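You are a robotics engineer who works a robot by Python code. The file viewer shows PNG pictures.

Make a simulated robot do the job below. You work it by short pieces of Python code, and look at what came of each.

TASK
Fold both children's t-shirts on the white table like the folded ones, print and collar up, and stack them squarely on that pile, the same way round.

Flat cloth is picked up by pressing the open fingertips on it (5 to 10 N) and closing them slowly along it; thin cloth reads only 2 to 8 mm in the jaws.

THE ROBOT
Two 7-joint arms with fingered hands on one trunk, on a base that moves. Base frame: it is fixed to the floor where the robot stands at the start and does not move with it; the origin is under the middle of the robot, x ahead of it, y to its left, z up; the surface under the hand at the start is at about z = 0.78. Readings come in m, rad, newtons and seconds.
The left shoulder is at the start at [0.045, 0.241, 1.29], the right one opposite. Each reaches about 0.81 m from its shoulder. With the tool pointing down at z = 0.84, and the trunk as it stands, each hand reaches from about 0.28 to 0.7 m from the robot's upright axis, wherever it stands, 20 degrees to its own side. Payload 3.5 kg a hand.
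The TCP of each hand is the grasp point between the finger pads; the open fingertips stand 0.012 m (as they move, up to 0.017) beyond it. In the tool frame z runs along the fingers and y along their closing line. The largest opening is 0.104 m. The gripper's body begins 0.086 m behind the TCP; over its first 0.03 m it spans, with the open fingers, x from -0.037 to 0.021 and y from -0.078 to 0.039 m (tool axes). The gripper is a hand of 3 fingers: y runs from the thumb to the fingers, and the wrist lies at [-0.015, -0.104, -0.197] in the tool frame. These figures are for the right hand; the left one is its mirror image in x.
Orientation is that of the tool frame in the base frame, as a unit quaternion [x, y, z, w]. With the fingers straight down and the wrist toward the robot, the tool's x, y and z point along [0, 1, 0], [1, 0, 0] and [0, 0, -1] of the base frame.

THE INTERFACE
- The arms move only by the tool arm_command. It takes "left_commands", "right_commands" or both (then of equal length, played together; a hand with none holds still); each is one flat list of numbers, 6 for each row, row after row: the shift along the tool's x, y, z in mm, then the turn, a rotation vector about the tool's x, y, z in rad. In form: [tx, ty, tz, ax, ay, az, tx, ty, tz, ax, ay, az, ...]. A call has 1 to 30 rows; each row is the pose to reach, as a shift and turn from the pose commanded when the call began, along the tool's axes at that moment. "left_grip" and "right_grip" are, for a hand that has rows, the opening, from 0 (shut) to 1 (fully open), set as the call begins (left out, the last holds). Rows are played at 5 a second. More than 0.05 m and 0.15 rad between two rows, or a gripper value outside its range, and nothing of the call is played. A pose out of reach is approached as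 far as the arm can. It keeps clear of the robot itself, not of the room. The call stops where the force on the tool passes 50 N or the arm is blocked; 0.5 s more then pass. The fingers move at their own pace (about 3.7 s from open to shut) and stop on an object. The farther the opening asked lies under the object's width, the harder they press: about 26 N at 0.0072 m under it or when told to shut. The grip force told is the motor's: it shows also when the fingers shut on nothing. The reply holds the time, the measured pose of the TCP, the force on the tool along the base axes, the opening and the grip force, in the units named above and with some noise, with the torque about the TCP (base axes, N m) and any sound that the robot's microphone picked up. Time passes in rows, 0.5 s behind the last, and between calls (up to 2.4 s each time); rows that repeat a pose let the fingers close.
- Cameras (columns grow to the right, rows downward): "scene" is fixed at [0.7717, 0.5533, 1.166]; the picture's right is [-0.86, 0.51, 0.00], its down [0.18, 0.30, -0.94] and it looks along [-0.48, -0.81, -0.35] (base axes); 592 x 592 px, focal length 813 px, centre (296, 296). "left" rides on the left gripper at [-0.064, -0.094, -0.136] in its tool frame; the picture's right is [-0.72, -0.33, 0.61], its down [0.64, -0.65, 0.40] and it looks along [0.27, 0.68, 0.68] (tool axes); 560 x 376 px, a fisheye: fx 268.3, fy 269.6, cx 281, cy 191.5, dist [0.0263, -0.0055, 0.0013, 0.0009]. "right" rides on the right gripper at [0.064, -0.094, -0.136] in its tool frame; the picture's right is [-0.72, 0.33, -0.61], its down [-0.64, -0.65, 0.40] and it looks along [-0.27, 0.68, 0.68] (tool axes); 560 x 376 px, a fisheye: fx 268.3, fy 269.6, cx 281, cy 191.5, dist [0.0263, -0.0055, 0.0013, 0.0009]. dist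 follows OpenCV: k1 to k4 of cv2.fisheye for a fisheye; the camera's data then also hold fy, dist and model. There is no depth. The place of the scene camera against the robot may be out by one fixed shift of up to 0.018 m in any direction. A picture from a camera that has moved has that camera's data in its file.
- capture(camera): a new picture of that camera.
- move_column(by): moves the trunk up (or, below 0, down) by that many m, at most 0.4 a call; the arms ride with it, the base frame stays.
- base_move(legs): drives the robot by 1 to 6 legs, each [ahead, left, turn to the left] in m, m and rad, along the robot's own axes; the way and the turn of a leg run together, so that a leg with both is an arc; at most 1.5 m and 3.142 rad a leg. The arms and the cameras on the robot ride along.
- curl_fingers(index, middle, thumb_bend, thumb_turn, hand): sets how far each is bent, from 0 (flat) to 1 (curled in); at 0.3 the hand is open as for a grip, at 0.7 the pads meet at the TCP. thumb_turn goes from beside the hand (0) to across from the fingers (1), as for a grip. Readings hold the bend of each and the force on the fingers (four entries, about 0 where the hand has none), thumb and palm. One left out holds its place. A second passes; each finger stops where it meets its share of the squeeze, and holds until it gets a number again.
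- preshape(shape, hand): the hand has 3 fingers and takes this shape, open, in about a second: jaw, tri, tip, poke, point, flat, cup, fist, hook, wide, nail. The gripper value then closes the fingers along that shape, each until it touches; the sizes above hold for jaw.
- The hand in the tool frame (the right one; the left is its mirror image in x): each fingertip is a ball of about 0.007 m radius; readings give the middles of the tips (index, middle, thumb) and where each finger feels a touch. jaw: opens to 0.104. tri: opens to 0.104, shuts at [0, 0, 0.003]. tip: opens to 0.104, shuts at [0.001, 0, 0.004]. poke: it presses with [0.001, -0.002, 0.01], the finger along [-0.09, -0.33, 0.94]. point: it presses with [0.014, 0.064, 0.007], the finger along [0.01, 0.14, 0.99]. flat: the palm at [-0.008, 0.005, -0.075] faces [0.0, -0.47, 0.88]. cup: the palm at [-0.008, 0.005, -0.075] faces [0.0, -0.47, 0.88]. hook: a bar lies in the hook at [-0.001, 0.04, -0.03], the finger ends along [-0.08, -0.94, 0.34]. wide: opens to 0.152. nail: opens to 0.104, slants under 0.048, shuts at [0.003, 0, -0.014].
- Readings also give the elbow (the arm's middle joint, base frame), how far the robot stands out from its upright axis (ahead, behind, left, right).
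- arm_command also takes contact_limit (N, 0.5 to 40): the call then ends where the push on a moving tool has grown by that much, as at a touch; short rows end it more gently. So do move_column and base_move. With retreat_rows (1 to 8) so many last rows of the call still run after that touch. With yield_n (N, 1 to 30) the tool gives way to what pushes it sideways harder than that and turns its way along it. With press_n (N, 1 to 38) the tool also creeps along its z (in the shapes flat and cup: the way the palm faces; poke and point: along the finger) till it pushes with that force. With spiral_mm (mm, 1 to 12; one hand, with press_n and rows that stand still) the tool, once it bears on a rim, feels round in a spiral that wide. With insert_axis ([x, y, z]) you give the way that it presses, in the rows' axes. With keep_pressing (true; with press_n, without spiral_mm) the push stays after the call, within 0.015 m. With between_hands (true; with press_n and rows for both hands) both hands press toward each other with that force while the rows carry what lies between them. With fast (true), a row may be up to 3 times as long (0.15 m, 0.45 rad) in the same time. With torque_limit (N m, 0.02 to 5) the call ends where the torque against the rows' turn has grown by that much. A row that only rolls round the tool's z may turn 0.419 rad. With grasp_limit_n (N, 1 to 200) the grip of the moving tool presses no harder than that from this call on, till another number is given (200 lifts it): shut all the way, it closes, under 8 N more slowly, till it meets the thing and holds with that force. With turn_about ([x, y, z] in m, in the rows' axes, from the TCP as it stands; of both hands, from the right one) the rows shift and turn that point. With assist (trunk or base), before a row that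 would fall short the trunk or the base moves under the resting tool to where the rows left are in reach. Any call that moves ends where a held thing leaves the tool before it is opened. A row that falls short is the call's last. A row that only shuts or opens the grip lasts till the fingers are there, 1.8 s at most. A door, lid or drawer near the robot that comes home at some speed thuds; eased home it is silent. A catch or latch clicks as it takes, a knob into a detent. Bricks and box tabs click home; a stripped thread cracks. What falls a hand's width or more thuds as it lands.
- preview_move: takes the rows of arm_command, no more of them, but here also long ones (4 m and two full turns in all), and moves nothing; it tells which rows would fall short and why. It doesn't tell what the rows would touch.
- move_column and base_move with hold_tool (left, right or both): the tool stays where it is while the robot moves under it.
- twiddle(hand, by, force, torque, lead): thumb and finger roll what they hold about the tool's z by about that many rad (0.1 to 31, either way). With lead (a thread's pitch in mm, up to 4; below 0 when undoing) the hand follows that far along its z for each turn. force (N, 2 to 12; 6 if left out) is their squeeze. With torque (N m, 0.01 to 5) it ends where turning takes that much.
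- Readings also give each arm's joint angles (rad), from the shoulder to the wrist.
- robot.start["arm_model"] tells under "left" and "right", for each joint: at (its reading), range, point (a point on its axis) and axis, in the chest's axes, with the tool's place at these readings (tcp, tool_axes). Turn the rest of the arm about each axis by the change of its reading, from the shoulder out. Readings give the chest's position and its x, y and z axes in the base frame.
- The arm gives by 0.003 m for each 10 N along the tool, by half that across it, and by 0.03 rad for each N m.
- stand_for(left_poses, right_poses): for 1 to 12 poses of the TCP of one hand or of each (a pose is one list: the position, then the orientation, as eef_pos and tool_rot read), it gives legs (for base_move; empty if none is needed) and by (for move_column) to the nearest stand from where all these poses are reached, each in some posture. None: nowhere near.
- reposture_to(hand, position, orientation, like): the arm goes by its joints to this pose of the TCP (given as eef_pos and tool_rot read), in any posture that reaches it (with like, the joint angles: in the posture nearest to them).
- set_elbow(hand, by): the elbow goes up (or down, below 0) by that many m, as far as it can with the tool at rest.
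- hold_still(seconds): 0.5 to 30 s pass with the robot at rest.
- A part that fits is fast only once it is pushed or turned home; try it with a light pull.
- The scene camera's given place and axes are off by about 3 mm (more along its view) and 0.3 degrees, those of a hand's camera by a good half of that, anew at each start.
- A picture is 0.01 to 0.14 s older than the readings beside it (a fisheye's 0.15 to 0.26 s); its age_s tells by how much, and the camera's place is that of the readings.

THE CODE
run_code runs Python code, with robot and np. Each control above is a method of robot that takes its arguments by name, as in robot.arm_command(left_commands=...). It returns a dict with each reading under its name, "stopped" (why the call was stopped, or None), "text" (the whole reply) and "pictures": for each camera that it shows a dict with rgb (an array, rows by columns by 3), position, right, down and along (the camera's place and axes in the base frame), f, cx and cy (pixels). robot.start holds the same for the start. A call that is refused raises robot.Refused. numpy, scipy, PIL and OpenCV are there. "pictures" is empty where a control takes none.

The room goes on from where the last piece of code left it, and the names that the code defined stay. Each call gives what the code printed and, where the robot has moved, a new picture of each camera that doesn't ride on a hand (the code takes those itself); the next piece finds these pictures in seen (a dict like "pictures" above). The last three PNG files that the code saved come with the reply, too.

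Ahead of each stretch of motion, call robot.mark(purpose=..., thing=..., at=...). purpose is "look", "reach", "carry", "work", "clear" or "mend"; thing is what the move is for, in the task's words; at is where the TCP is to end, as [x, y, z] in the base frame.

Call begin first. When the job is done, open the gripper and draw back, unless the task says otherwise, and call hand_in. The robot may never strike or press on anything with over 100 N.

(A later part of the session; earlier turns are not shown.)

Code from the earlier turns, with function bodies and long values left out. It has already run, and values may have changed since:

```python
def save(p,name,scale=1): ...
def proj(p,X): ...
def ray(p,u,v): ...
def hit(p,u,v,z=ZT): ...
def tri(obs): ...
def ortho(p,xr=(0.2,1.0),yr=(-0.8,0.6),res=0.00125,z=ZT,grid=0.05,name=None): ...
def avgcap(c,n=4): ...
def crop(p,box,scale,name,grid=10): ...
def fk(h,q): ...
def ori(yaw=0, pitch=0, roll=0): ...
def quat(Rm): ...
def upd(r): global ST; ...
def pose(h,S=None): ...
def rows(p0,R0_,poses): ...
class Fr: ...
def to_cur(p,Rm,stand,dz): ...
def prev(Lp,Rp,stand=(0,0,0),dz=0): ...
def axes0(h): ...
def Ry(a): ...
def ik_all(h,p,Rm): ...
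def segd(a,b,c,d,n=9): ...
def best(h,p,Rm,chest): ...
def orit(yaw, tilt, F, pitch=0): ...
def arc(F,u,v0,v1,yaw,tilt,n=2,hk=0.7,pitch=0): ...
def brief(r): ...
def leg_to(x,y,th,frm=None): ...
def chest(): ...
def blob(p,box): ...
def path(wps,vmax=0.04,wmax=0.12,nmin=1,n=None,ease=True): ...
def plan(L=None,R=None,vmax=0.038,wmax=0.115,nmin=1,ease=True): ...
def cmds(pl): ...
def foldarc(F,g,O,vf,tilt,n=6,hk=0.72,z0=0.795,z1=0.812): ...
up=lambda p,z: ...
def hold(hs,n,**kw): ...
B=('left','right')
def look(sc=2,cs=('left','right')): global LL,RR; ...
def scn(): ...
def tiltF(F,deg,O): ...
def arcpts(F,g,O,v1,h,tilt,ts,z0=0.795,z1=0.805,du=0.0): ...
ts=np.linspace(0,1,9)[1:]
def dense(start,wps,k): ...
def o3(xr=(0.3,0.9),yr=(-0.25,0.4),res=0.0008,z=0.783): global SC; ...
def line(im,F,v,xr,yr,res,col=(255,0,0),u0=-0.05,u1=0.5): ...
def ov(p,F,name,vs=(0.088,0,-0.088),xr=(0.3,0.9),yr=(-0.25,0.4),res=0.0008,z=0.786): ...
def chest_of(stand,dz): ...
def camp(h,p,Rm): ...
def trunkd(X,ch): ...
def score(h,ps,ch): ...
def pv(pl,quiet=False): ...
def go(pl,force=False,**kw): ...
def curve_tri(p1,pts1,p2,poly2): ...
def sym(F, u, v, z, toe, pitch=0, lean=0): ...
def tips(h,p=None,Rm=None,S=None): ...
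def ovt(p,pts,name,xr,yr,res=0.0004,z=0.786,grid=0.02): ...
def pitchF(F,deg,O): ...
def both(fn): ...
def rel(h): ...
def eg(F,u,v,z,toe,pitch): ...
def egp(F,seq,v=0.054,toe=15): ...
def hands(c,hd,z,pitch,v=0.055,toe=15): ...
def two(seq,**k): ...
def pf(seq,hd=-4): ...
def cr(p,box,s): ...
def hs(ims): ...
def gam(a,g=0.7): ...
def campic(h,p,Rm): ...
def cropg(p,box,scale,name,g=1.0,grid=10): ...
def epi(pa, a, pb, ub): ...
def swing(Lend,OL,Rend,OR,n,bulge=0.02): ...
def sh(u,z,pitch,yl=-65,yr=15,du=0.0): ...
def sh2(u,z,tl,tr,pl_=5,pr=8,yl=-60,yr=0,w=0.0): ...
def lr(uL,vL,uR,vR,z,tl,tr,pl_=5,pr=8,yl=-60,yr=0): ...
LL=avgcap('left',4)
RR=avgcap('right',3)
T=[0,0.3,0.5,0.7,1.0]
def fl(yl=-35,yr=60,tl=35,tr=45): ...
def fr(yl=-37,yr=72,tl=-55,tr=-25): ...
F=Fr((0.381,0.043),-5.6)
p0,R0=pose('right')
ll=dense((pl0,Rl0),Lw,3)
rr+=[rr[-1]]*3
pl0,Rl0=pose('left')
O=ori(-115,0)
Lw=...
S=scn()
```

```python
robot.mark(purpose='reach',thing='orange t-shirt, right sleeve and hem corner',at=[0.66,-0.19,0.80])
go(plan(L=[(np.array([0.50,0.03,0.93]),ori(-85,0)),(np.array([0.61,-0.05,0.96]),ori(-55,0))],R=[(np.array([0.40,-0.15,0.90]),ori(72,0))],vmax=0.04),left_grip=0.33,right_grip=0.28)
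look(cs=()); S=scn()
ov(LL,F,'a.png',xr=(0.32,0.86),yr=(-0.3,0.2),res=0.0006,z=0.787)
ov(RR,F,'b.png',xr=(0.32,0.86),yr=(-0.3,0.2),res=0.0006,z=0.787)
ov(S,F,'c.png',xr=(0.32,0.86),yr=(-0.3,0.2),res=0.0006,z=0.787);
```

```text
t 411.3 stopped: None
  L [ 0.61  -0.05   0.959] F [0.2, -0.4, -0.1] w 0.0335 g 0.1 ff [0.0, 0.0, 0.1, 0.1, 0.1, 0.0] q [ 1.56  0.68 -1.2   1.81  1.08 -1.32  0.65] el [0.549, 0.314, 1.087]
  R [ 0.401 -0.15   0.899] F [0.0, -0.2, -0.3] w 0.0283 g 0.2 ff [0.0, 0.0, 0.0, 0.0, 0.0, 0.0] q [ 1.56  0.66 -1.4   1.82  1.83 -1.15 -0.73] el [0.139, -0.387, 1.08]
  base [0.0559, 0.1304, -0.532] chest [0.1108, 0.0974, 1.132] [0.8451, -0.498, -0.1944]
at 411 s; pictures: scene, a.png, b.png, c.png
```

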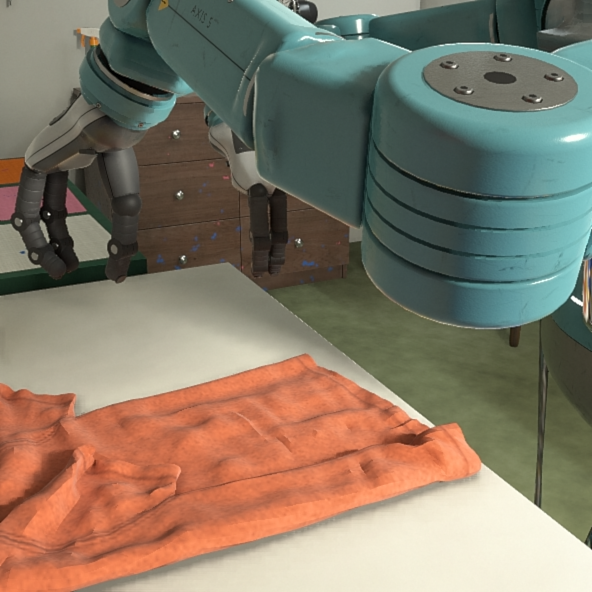

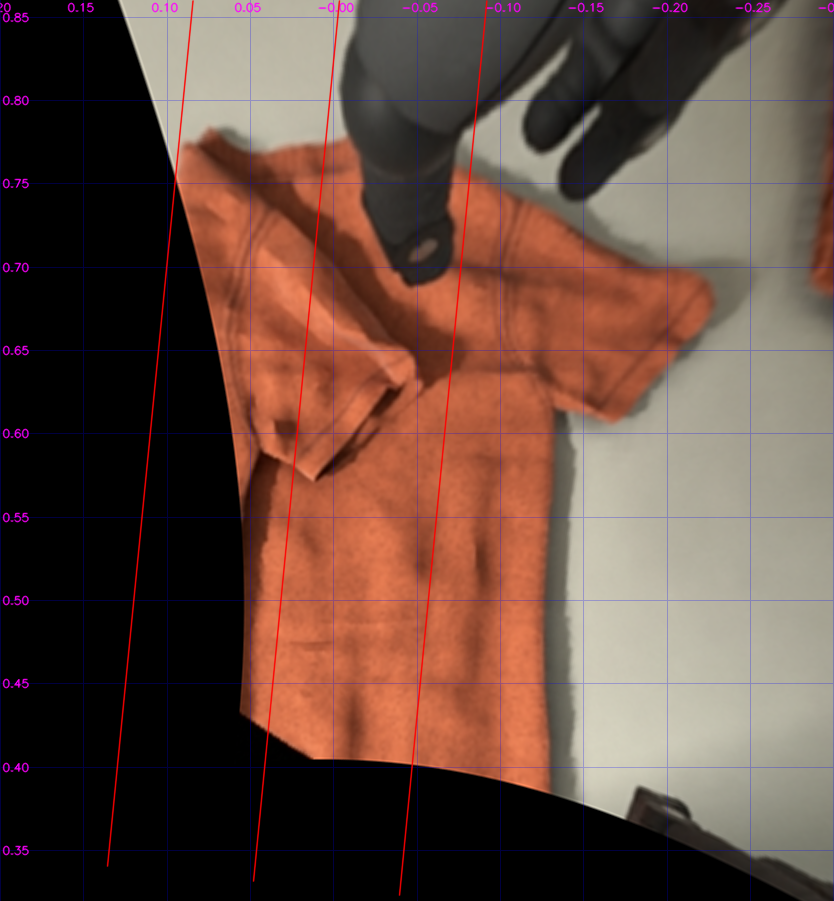

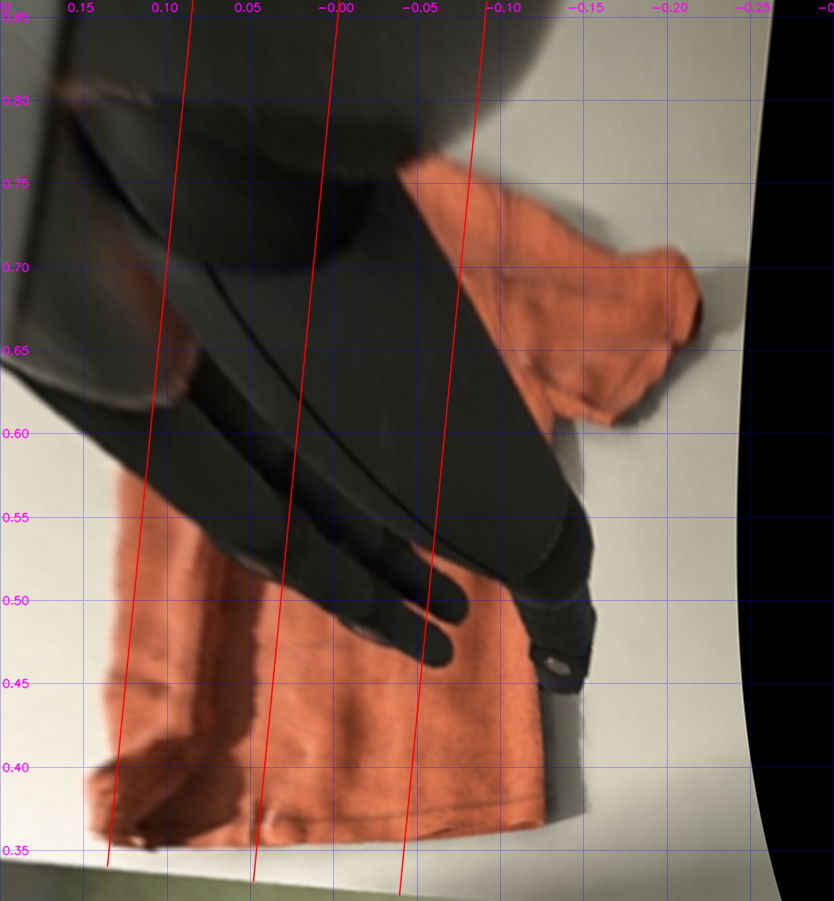

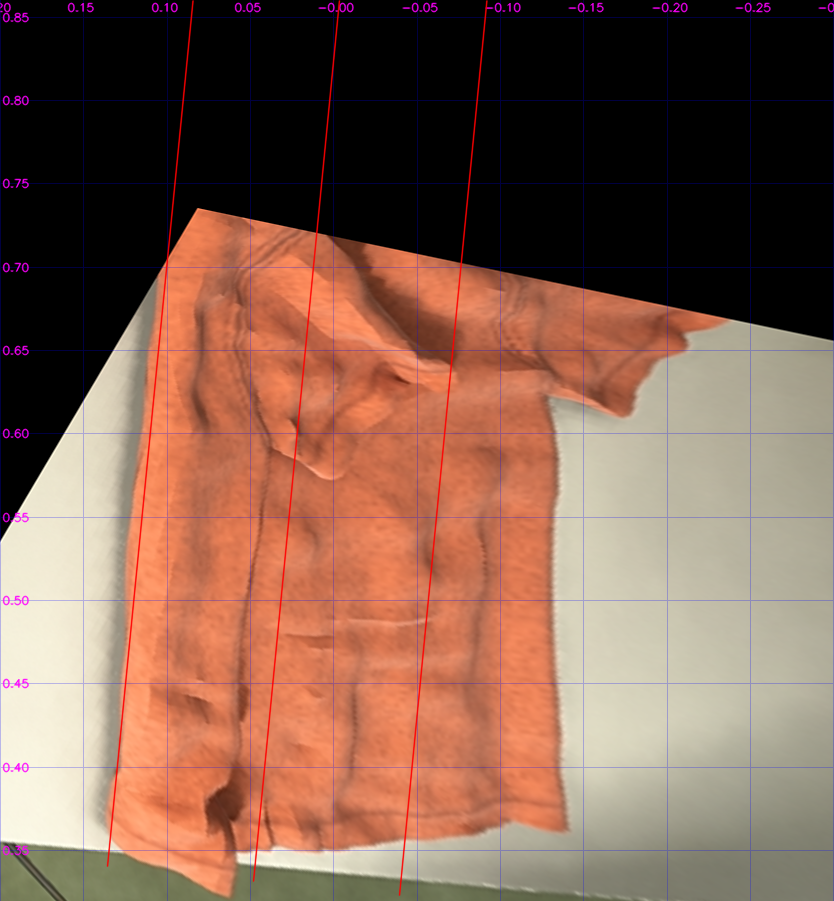

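```python
F=Fr((0.353,0.046),-4.3)
gL=np.array([0.663,-0.183,0.795]); gR=np.array([0.388,-0.102,0.795]); OL=ori(-37,0); OR=ori(75,0)
for tr in (-25,-40,-50): print(tr,score('right',arcpts(F,gR,OR,-0.05,0.05,tr,T),chest()))
print(score('left',arcpts(F,gL,OL,0.02,0.1,-55,T),chest()))
go(plan(L=[(gL+[-0.01,0.025,0.085],ori(-42,0)),(gL+[0,0,0.045],OL)],R=[(gR+[0,0,0.045],OR)],vmax=0.035))
look(cs=())
ovt(LL,tips('left',gL,OL),'a.png',(0.58,0.76),(-0.27,-0.09),0.0003,z=0.792)
ovt(RR,tips('right',gR,OR),'b.png',(0.33,0.47),(-0.17,-0.03),0.00022,z=0.787);
```

```text
-25 0.4898880635334469
-40 0.31353028040321457
-50 0.19525740939928543
0.3933137076691484
t 413.2 stopped: None
  L [ 0.664 -0.183  0.84 ] F [-0.1, 0.0, 0.2] w 0.0335 g 0.2 ff [0.0, 0.1, 0.1, 0.1, 0.0, 0.0] q [ 1.47  0.14 -1.34  1.01  0.76 -1.11  0.84] el [0.507, 0.158, 1.047]
  R [ 0.387 -0.103  0.84 ] F [0.5, 0.3, 0.1] w 0.0283 g 0.1 ff [0.1, 0.0, 0.0, 0.1, 0.0, 0.0] q [ 1.47  0.6  -1.5   1.87  1.69 -1.02 -0.69] el [0.151, -0.374, 1.052]
  base [0.0559, 0.1304, -0.532] chest [0.1105, 0.0975, 1.1326] [0.8452, -0.4981, -0.1937]
at 413 s; pictures: scene, a.png, b.png
```

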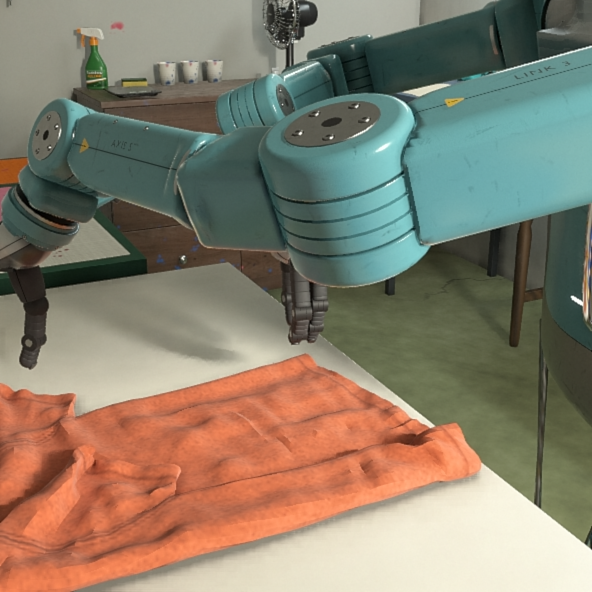

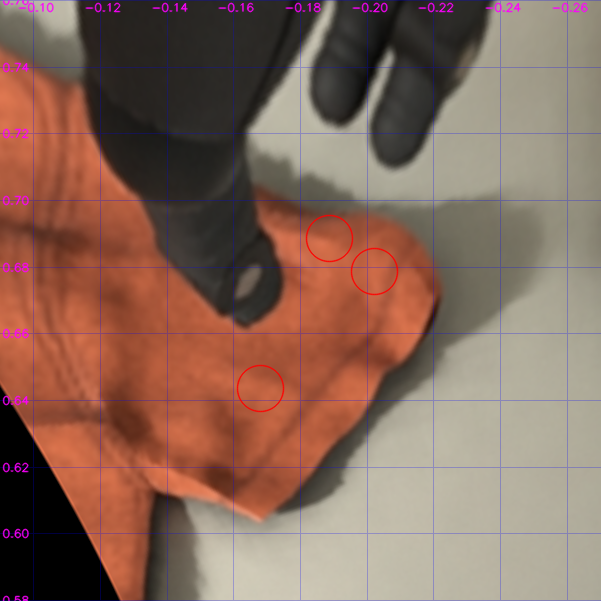

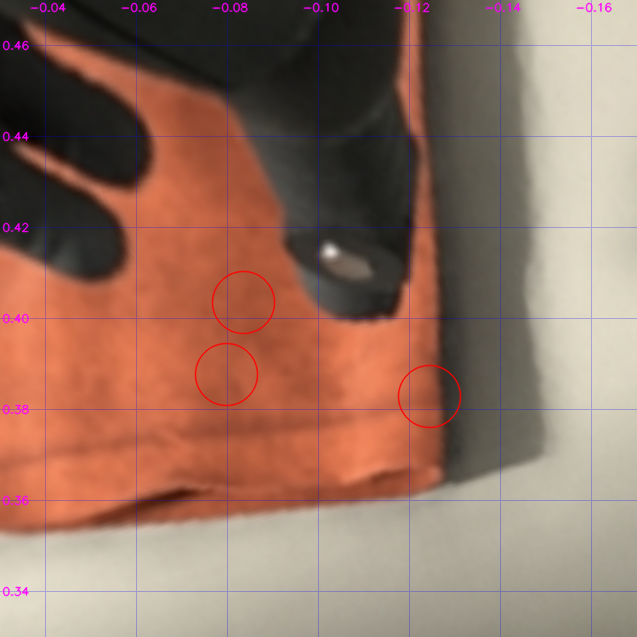

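```python
gL=np.array([0.653,-0.186,0.795]); gR=np.array([0.385,-0.098,0.795])
go(plan(L=[(gL+[0,0,0.022],OL),(gL+[0,0,0.002],OL)],R=[(gR+[0,0,0.022],OR),(gR+[0,0,0.001],OR)],vmax=0.02))
hold(B,3,press_n=7); hold(B,3,press_n=7,left_grip=0,right_grip=0)
look(cs=()); S=scn()
ov(LL,F,'a.png',xr=(0.32,0.86),yr=(-0.3,0.2),res=0.0007,z=0.787)
ov(S,F,'c.png',xr=(0.32,0.86),yr=(-0.3,0.2),res=0.0007,z=0.787);
```

```text
t 414.4 stopped: None
  L [ 0.653 -0.187  0.797] F [0.3, -0.5, 0.5] w 0.0335 g 0.1 ff [0.0, 0.1, 0.0, 0.0, 0.0, 0.0] q [ 1.4   0.12 -1.36  0.99  0.69 -1.03  0.88] el [0.498, 0.157, 1.024]
  R [ 0.386 -0.097  0.796] F [-0.2, -0.2, 0.1] w 0.0283 g 0.1 ff [0.0, 0.0, 0.0, 0.1, 0.0, 0.1] q [ 1.38  0.57 -1.54  1.83  1.62 -0.96 -0.73] el [0.15, -0.367, 1.029]
  base [0.0559, 0.1304, -0.532] chest [0.1105, 0.0976, 1.1326] [0.8452, -0.4981, -0.1937]
t 415.5 stopped: None
  L [ 0.653 -0.187  0.794] F [0.9, 1.0, 6.8] w 0.0342 g 0.0 ff [0.0, 0.0, 0.0, 0.0, 0.0, 0.0] q [ 1.39  0.11 -1.36  0.97  0.68 -1.02  0.88] el [0.497, 0.156, 1.022]
  R [ 0.386 -0.097  0.793] F [0.6, -0.5, 7.7] w 0.0279 g 0.1 ff [0.0, 0.0, 0.0, 0.1, 0.1, 0.0] q [ 1.37  0.57 -1.54  1.82  1.62 -0.96 -0.73] el [0.149, -0.366, 1.027]
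  base [0.0559, 0.1304, -0.532] chest [0.1097, 0.0981, 1.1328] [0.8454, -0.4982, -0.1927]
t 418.0 stopped: None
  L [ 0.653 -0.187  0.794] F [0.4, 0.3, 6.0] w 0.0 g 25.9 ff [0.0, 0.1, 0.0, 0.1, 0.0, 0.0] q [ 1.39  0.11 -1.36  0.97  0.68 -1.02  0.88] el [0.497, 0.155, 1.023]
  R [ 0.386 -0.097  0.793] F [1.3, 0.1, 7.3] w 0.0 g 26.9 ff [0.0, 0.0, 0.1, 0.1, 0.0, 0.0] q [ 1.37  0.57 -1.54  1.82  1.61 -0.95 -0.74] el [0.149, -0.366, 1.026]
  base [0.0559, 0.1304, -0.532] chest [0.1098, 0.098, 1.1327] [0.8454, -0.4982, -0.1929]
at 418 s; pictures: scene, a.png, c.png
```

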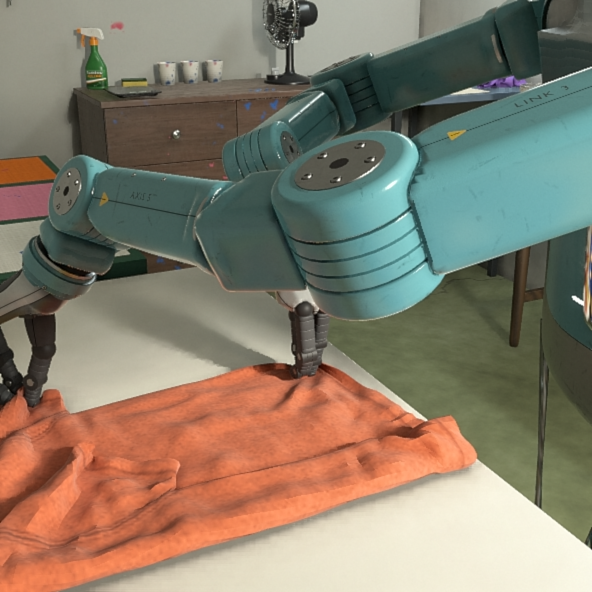

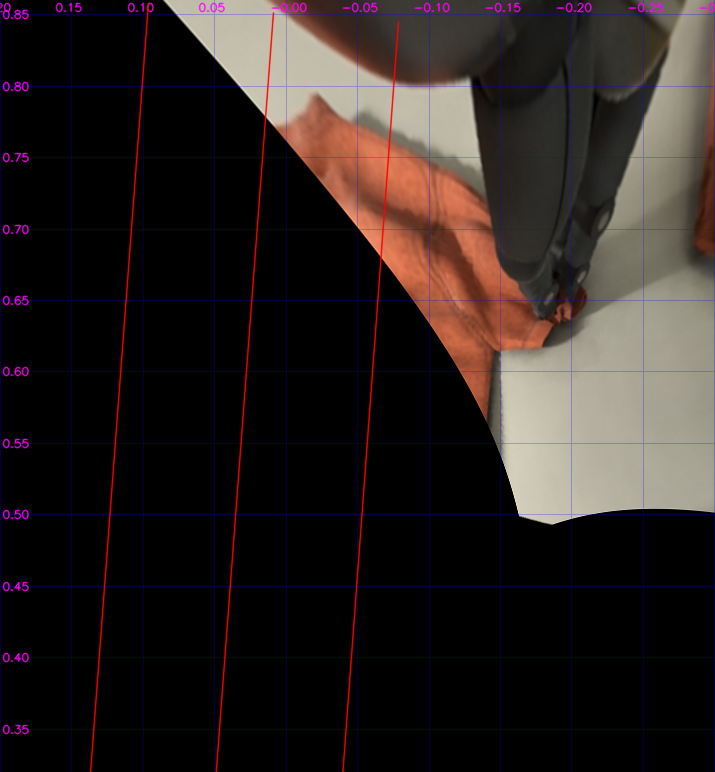

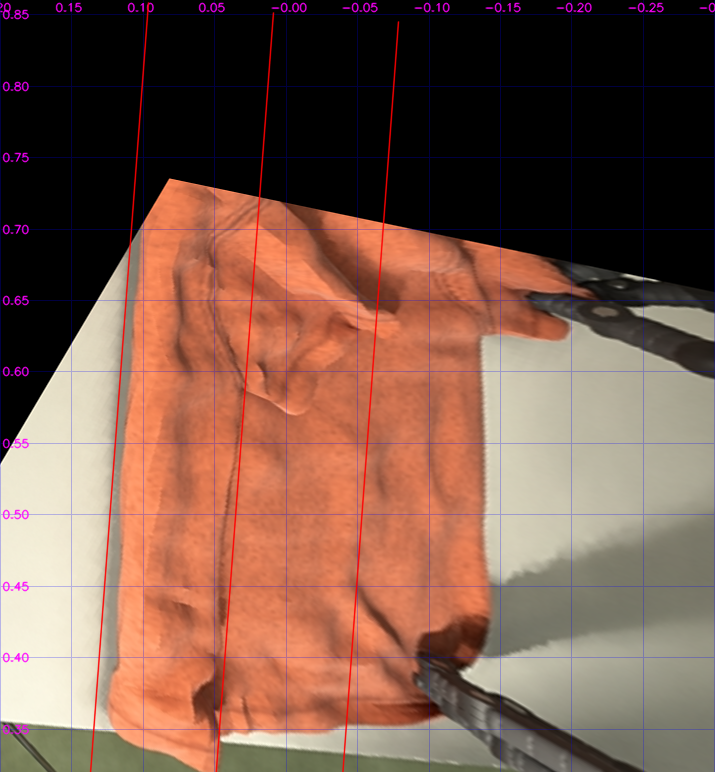

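```python
F=Fr((0.353,0.035),-3.7)
pL=pose('left')[0]; pR=pose('right')[0]; print(F.inv(pL),F.inv(pR))
a=arcpts(F,pL,OL,0.010,0.095,-58,ts,z1=0.826); b=arcpts(F,pR,OR,-0.05,0.047,-45,ts,z1=0.81)
robot.mark(purpose='work',thing='orange t-shirt, fold the right side in',at=list(a[-1][0]))
go({'left':dense(pose('left'),a,2),'right':dense(pose('right'),b,2)})
look(); S=scn(); save(S,'s.png',2)
```

```text
[ 0.314 -0.202] [ 0.041 -0.13 ]
t 421.8 stopped: None
  L [0.666 0.025 0.823] F [2.1, -0.9, -0.8] w 0.0 g 25.9 ff [0.0, 0.0, 0.1, 0.1, 0.0, 0.1] q [ 0.59  0.96 -0.83  1.63  0.49  0.13  1.25] el [0.447, 0.45, 0.959]
  R [ 0.391 -0.018  0.807] F [0.4, 0.0, -0.8] w 0.0 g 3.5 ff [0.0, 0.1, 0.0, 0.0, 0.0, 0.0] q [ 1.58 -0.13 -1.77  1.67  1.23 -1.54 -0.05] el [0.288, -0.21, 1.068]
  base [0.0559, 0.1304, -0.532] chest [0.1104, 0.0973, 1.1323] [0.8452, -0.4981, -0.1939]
at 422 s; pictures: scene, l.png, r.png, s.png
```

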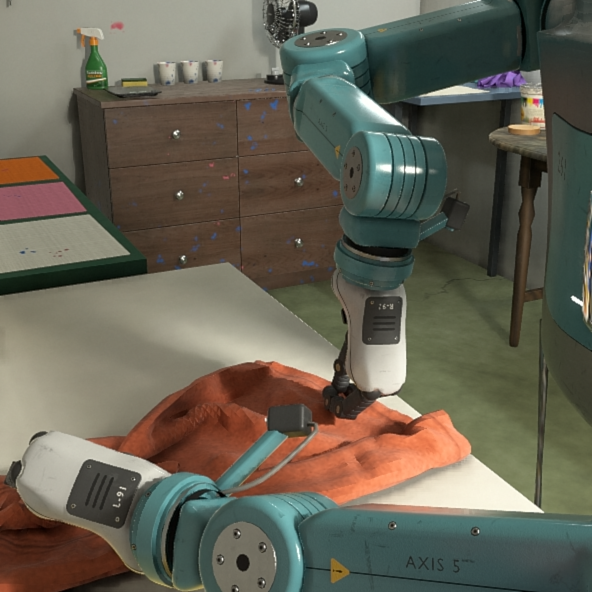

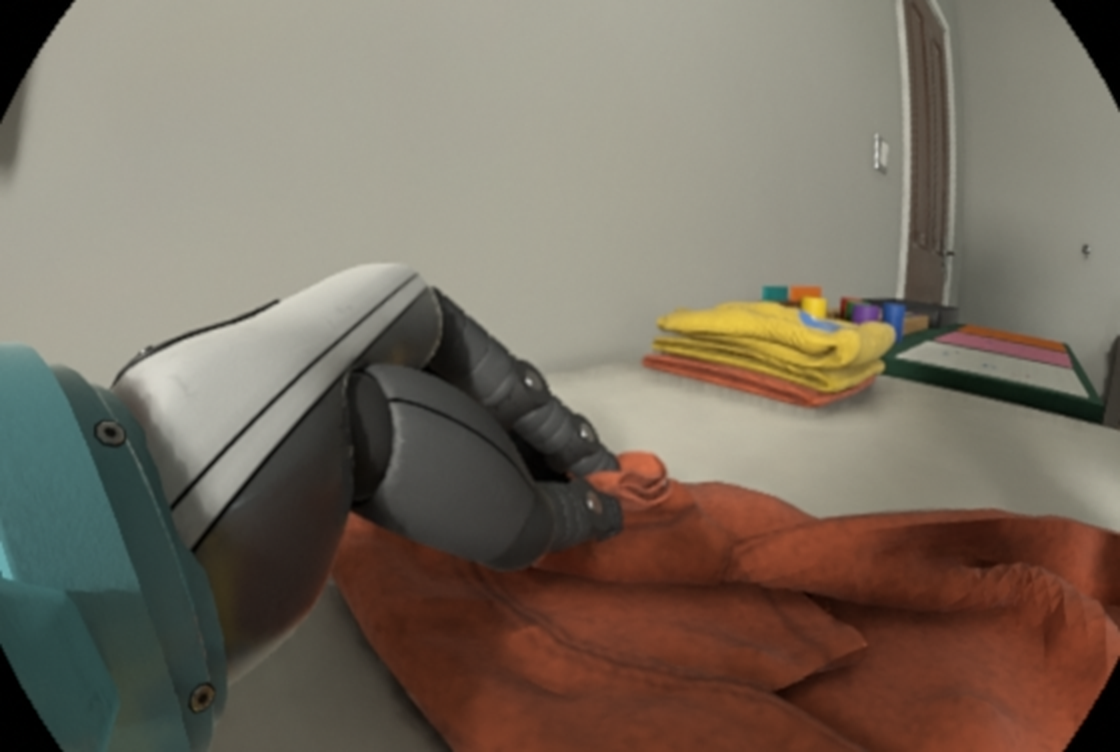

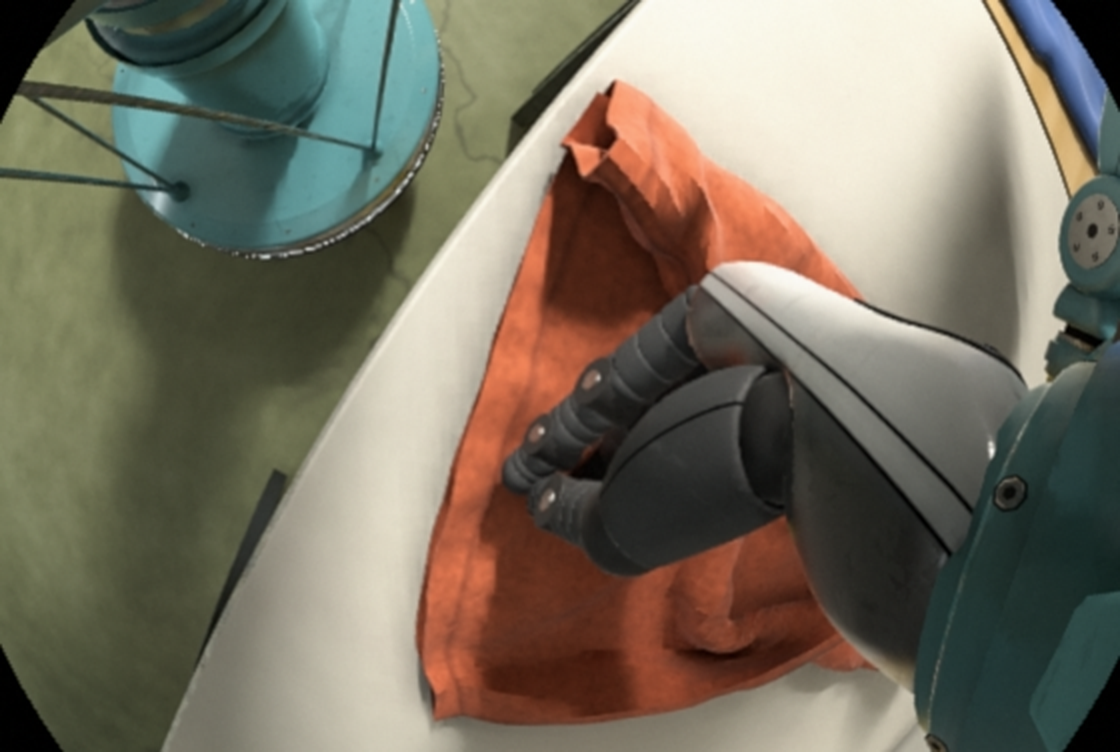

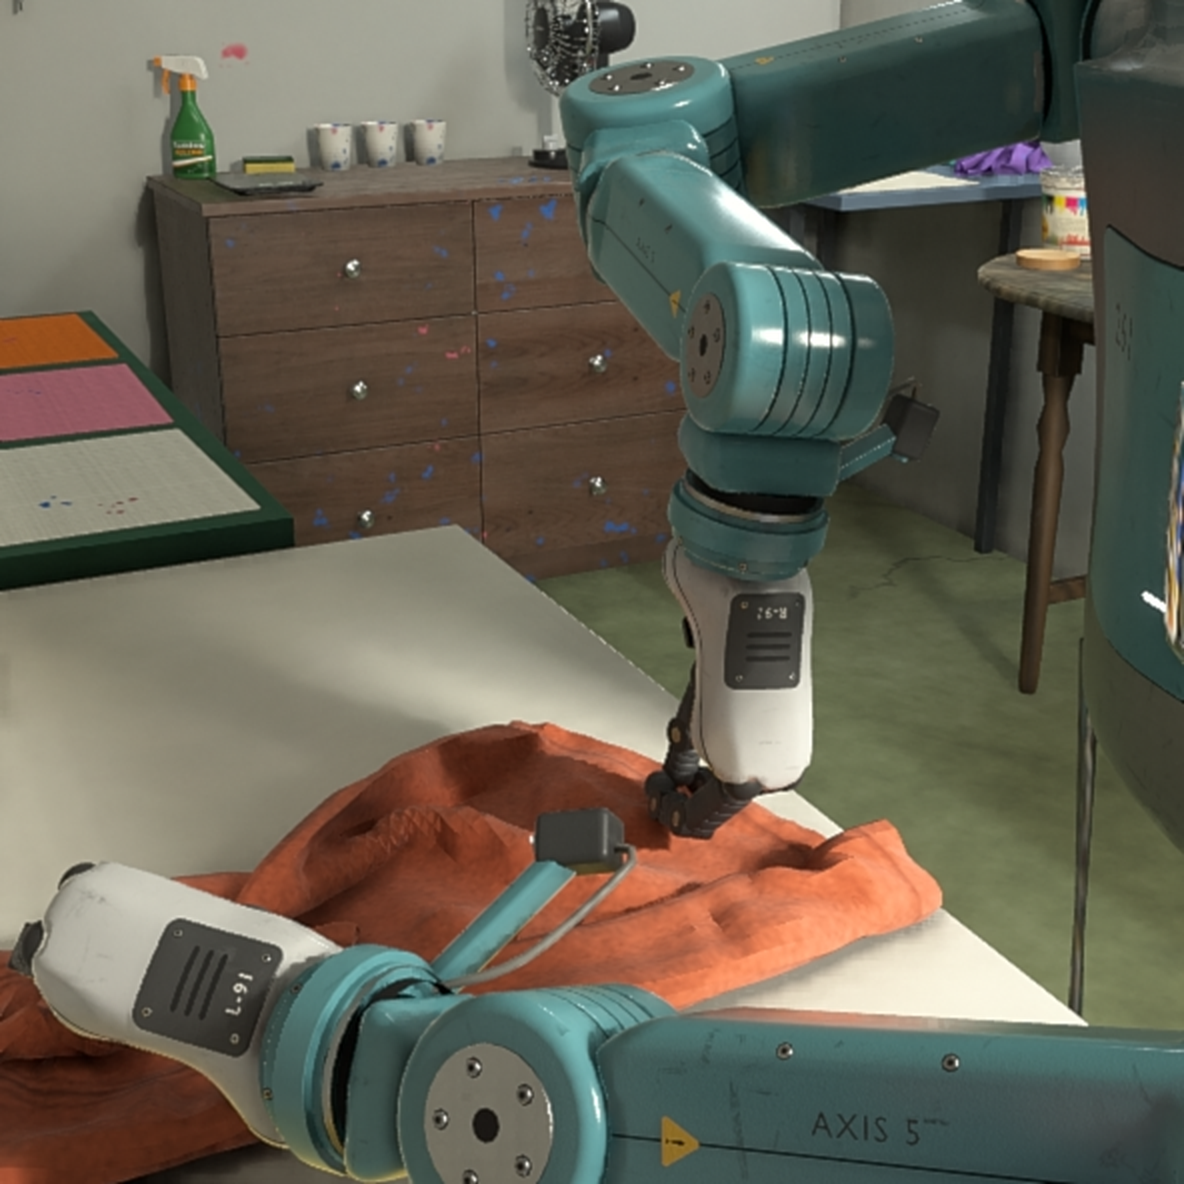

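```python
ov(RR,F,'a.png',xr=(0.32,0.62),yr=(-0.2,0.18),res=0.0004,z=0.787)
ov(S,F,'b.png',xr=(0.32,0.75),yr=(-0.25,0.18),res=0.0005,z=0.787)
cropg(RR,(190,270,460,376),4,'c.png',g=0.65,grid=20)
print(tri([(S,259,361),(RR,218,359)]))
```

```text
(array([ 0.416, -0.147,  0.787]), [np.float64(0.00027230539463116843), np.float64(0.00027230539463126124)])
at 422 s; pictures: a.png, b.png, c.png
```

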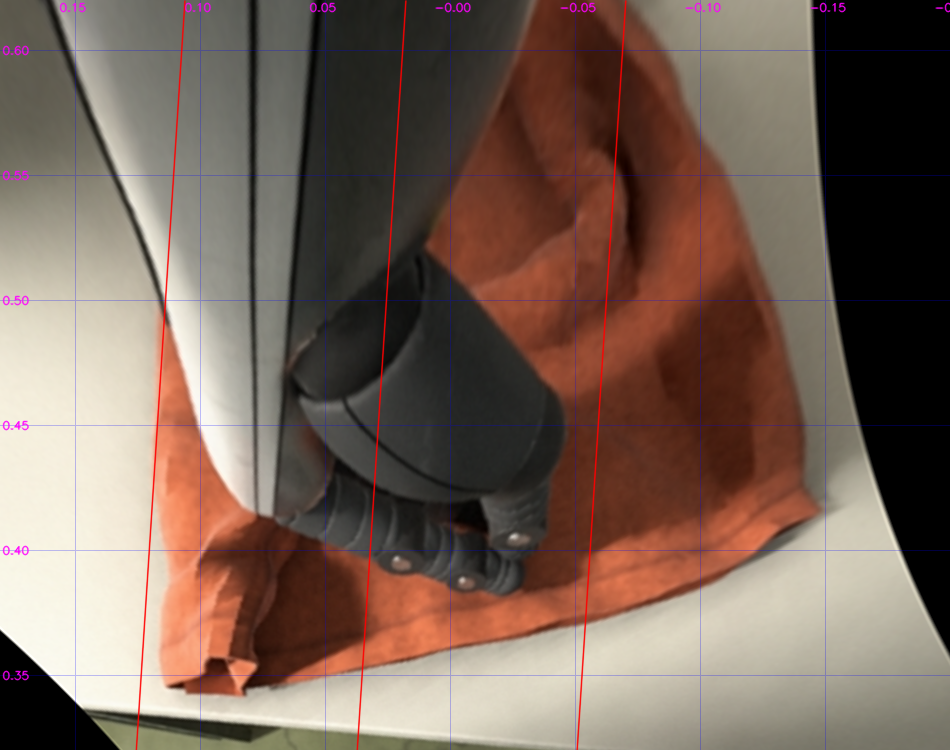

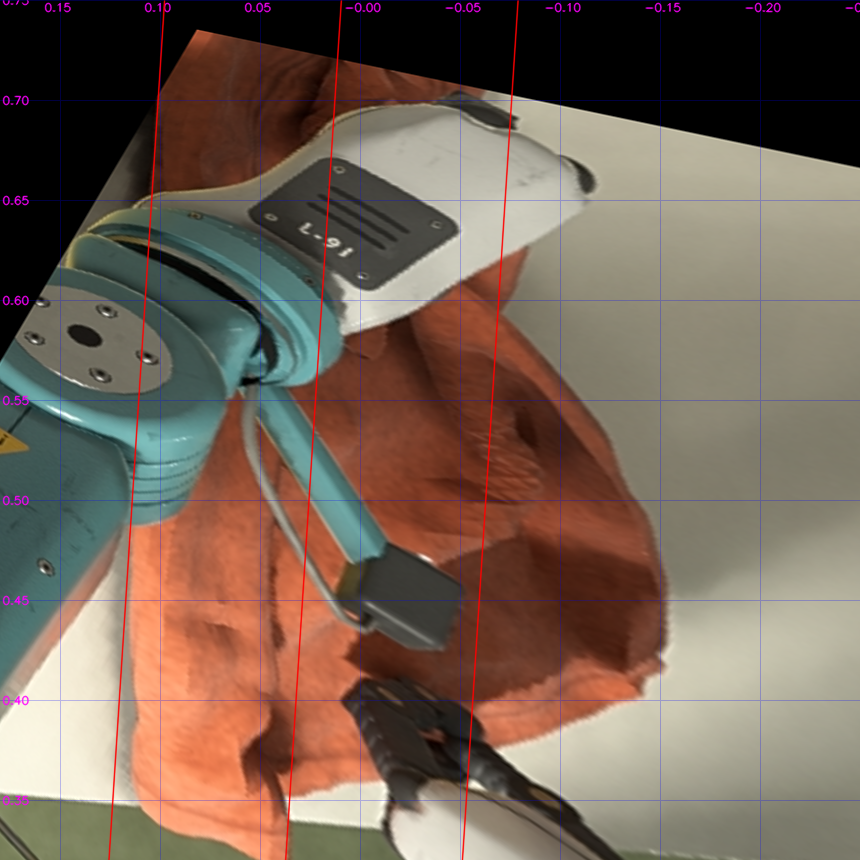

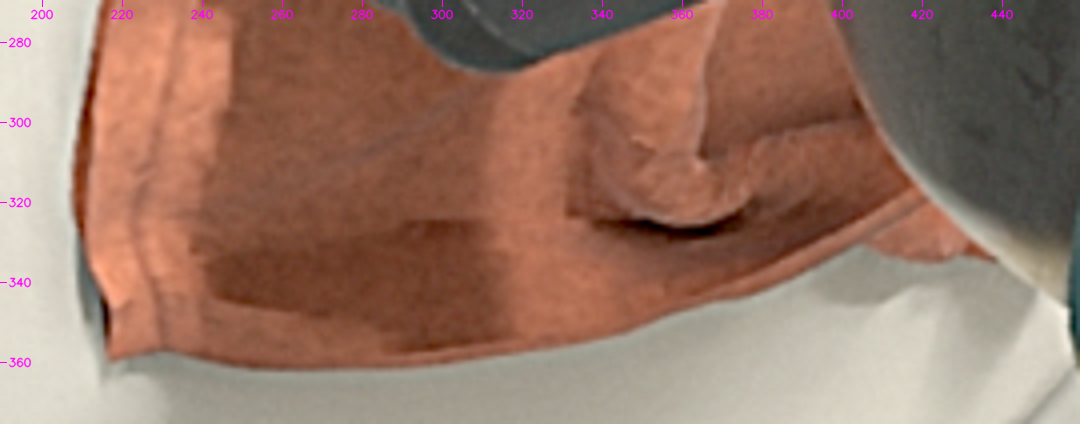

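```python
robot.mark(purpose='mend',thing='orange t-shirt, right hem corner',at=[0.432,-0.103,0.795])
OR=ori(88,0); gR=np.array([0.432,-0.103,0.795]); p0,R0=pose('right')
go(plan(R=[(p0+[0.003,-0.008,0.035],tiltF(F,-33,ori(78,0))),(gR+[-0.003,0.005,0.05],OR),(gR+[0,0,0.04],OR)],vmax=0.03),right_grip=0.36)
look(cs=()); 
ovt(RR,tips('right',gR,OR),'b.png',(0.36,0.52),(-0.18,-0.02),0.00022,z=0.788);
S=scn(); cropg(S,(140,300,340,440),5,'c.png',g=0.65,grid=20)
```

```text
t 424.0 stopped: None
  L [0.666 0.025 0.822] F [2.2, 0.1, -1.4] w 0.0 g 26.4 ff [0.0, 0.1, 0.0, 0.1, 0.0, 0.0] q [ 0.59  0.96 -0.83  1.63  0.49  0.13  1.25] el [0.447, 0.45, 0.959]
  R [ 0.431 -0.103  0.835] F [0.2, 0.4, -0.6] w 0.0387 g 0.1 ff [0.1, 0.0, 0.0, 0.0, 0.0, 0.0] q [ 1.34  0.38 -1.28  1.54  1.72 -1.32 -1.02] el [0.192, -0.33, 1.015]
  base [0.0559, 0.1304, -0.532] chest [0.1107, 0.0975, 1.1322] [0.8451, -0.4981, -0.1942]
at 424 s; pictures: scene, b.png, c.png
```

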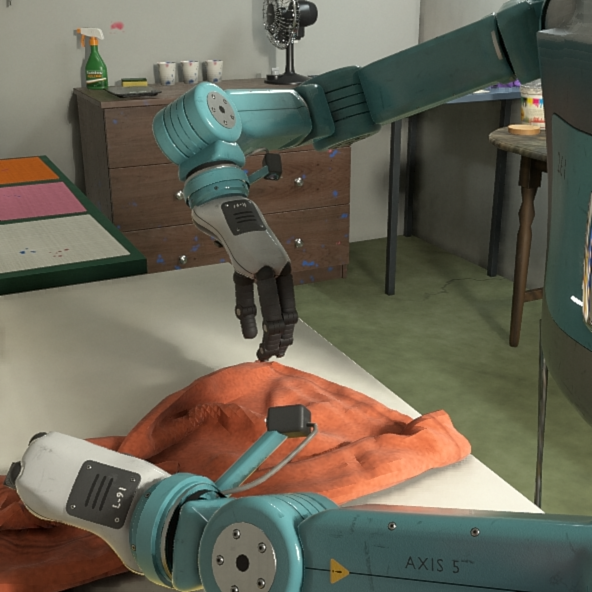

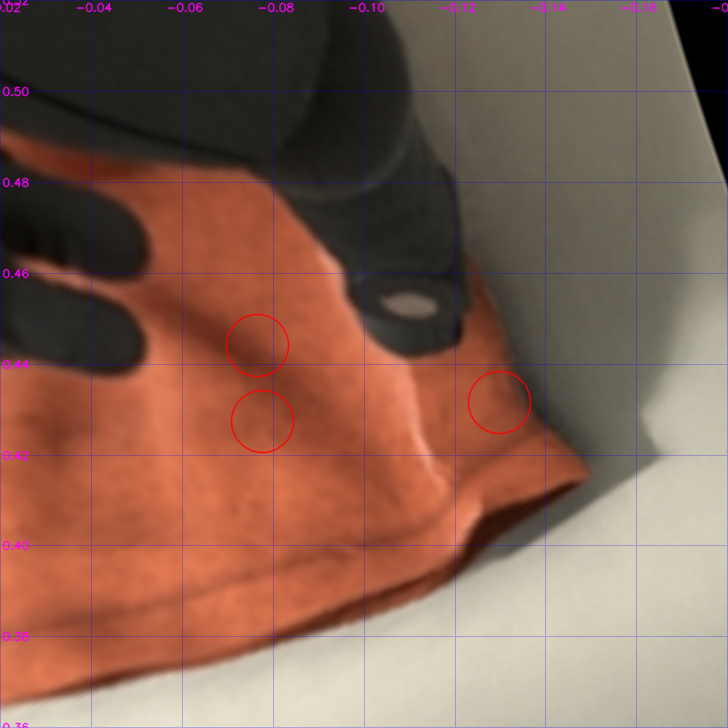

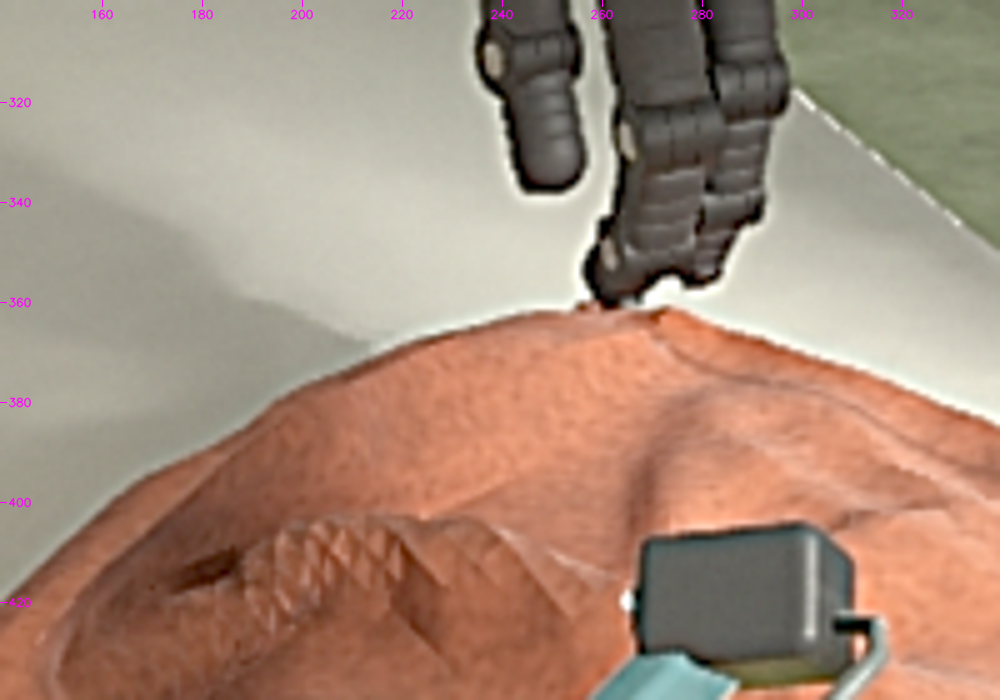

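```python
gR=np.array([0.421,-0.097,0.795])
go(plan(R=[(gR+[0,0,0.02],OR),(gR+[0,0,0.001],OR)],vmax=0.02))
hold(['right'],3,press_n=7); hold(['right'],3,press_n=7,right_grip=0)
robot.mark(purpose='work',thing='orange t-shirt, fold the right hem corner in',at=list(F(0.03,-0.05,0.81)))
p0,R0=pose('right'); print(F.inv(p0))
Rw=[(F(0.066,-0.128,0.812),R0),(F(0.048,-0.122,0.833),tiltF(F,-6,ori(84,0))),(F(0.036,-0.103,0.848),tiltF(F,-16,ori(80,0)))]
go({'right':dense((p0,R0),Rw,2)})
look(cs=('right',)); S=scn(); cropg(S,(100,300,480,520),3,'c.png',g=0.65,grid=20)
```

```text
t 425.1 stopped: None
  L [0.666 0.025 0.823] F [2.3, -0.1, -1.2] w 0.0 g 25.9 ff [0.1, 0.0, 0.1, 0.1, 0.0, 0.0] q [ 0.59  0.96 -0.83  1.63  0.49  0.13  1.25] el [0.447, 0.45, 0.959]
  R [ 0.421 -0.097  0.796] F [0.3, 0.7, -0.6] w 0.0387 g 0.1 ff [0.0, 0.1, 0.0, 0.0, 0.1, 0.1] q [ 1.26  0.39 -1.31  1.55  1.66 -1.26 -1.06] el [0.182, -0.327, 0.995]
  base [0.0559, 0.1304, -0.532] chest [0.1107, 0.0974, 1.1322] [0.8451, -0.4981, -0.1941]
t 426.2 stopped: None
  L [0.666 0.026 0.823] F [2.4, 0.1, -1.1] w 0.0 g 25.9 ff [0.0, 0.0, 0.1, 0.0, 0.1, 0.0] q [ 0.59  0.96 -0.83  1.63  0.49  0.13  1.25] el [0.447, 0.45, 0.959]
  R [ 0.422 -0.097  0.794] F [-0.1, 0.2, 7.9] w 0.0354 g 0.1 ff [0.0, 0.0, 0.0, 0.0, 0.1, 0.1] q [ 1.26  0.39 -1.31  1.54  1.66 -1.26 -1.06] el [0.182, -0.326, 0.994]
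  base [0.0559, 0.1304, -0.532] chest [0.1102, 0.0977, 1.1323] [0.8452, -0.4981, -0.1936]
t 428.8 stopped: None
  L [0.666 0.026 0.823] F [2.3, 0.0, -1.3] w 0.0 g 25.7 ff [0.0, 0.1, 0.0, 0.1, 0.0, 0.1] q [ 0.59  0.96 -0.83  1.63  0.49  0.13  1.25] el [0.447, 0.45, 0.959]
  R [ 0.423 -0.097  0.794] F [1.2, 1.0, 7.0] w 0.0 g 26.0 ff [0.0, 0.0, 0.0, 0.0, 0.0, 0.0] q [ 1.26  0.39 -1.31  1.54  1.65 -1.26 -1.06] el [0.183, -0.326, 0.994]
  base [0.0559, 0.1304, -0.532] chest [0.1104, 0.0977, 1.1322] [0.8452, -0.4981, -0.1938]
[ 0.078 -0.127]
t 430.5 stopped: None
  L [0.666 0.025 0.823] F [0.4, -0.7, -0.9] w 0.0 g 25.8 ff [0.0, 0.0, 0.1, 0.0, 0.1, 0.0] q [ 0.59  0.96 -0.83  1.63  0.49  0.13  1.25] el [0.447, 0.45, 0.959]
  R [ 0.382 -0.071  0.845] F [1.8, 0.6, -1.7] w 0.0 g 25.8 ff [0.0, 0.1, 0.0, 0.0, 0.1, 0.1] q [ 1.41  0.36 -1.4   1.91  1.41 -1.37 -0.45] el [0.202, -0.329, 1.032]
  base [0.0559, 0.1304, -0.532] chest [0.1107, 0.0973, 1.1322] [0.8451, -0.4981, -0.1942]
at 431 s; pictures: scene, r.png, c.png
```

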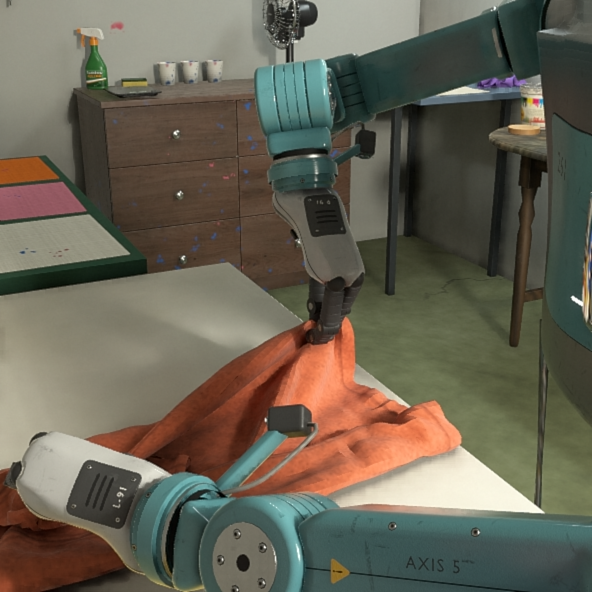

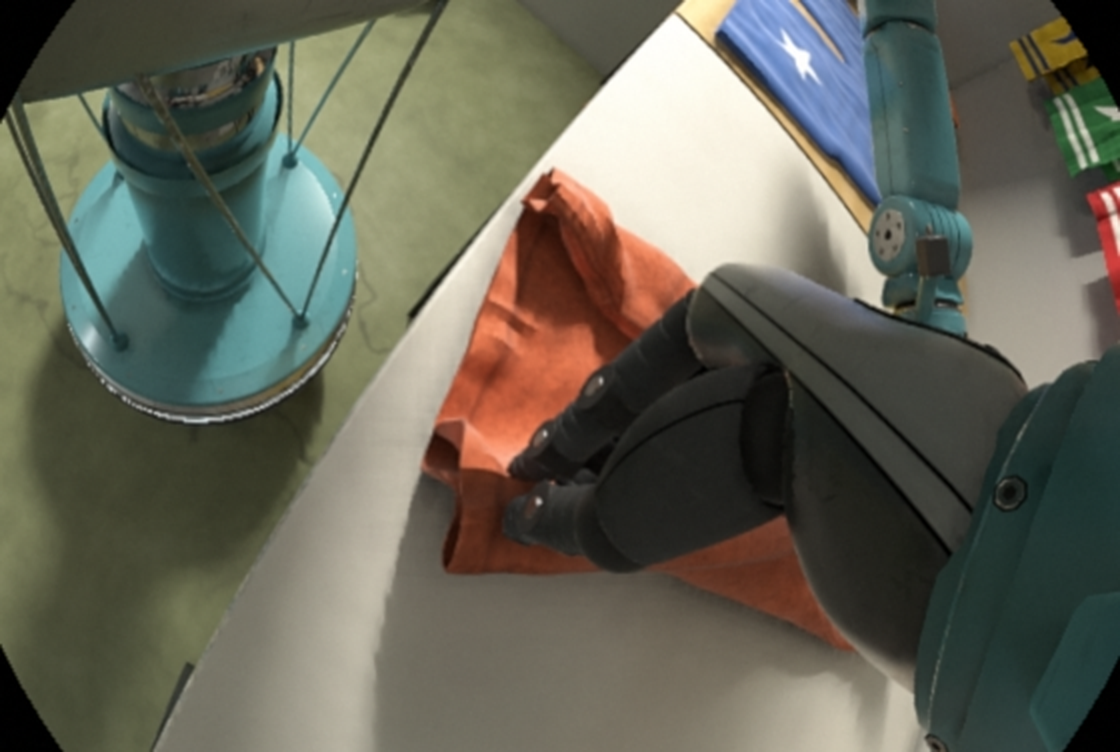

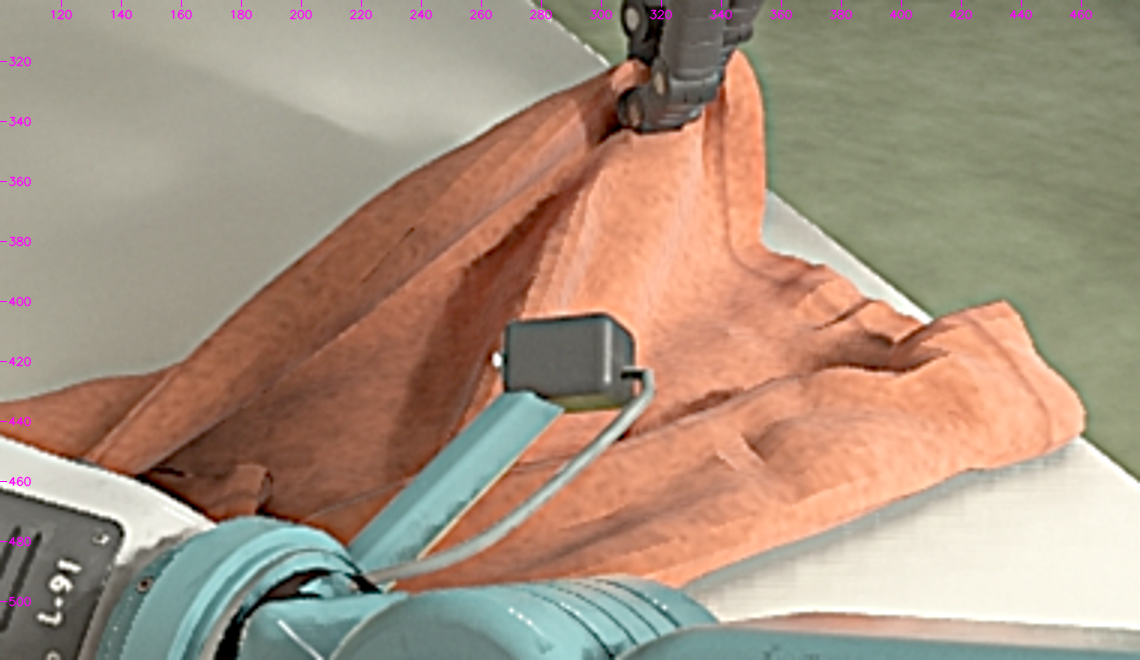

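```python
import inspect
print(pose('left'),pose('right'))
look()
S=scn()
```

```text
(array([0.666, 0.025, 0.823]), array([[ 0.576,  0.816, -0.056],
       [ 0.411, -0.348, -0.843],
       [-0.707,  0.462, -0.536]])) (array([ 0.382, -0.071,  0.845]), array([[-0.986,  0.166, -0.021],
       [ 0.165,  0.947, -0.274],
       [-0.025, -0.274, -0.961]]))
at 431 s; pictures: l.png, r.png
```

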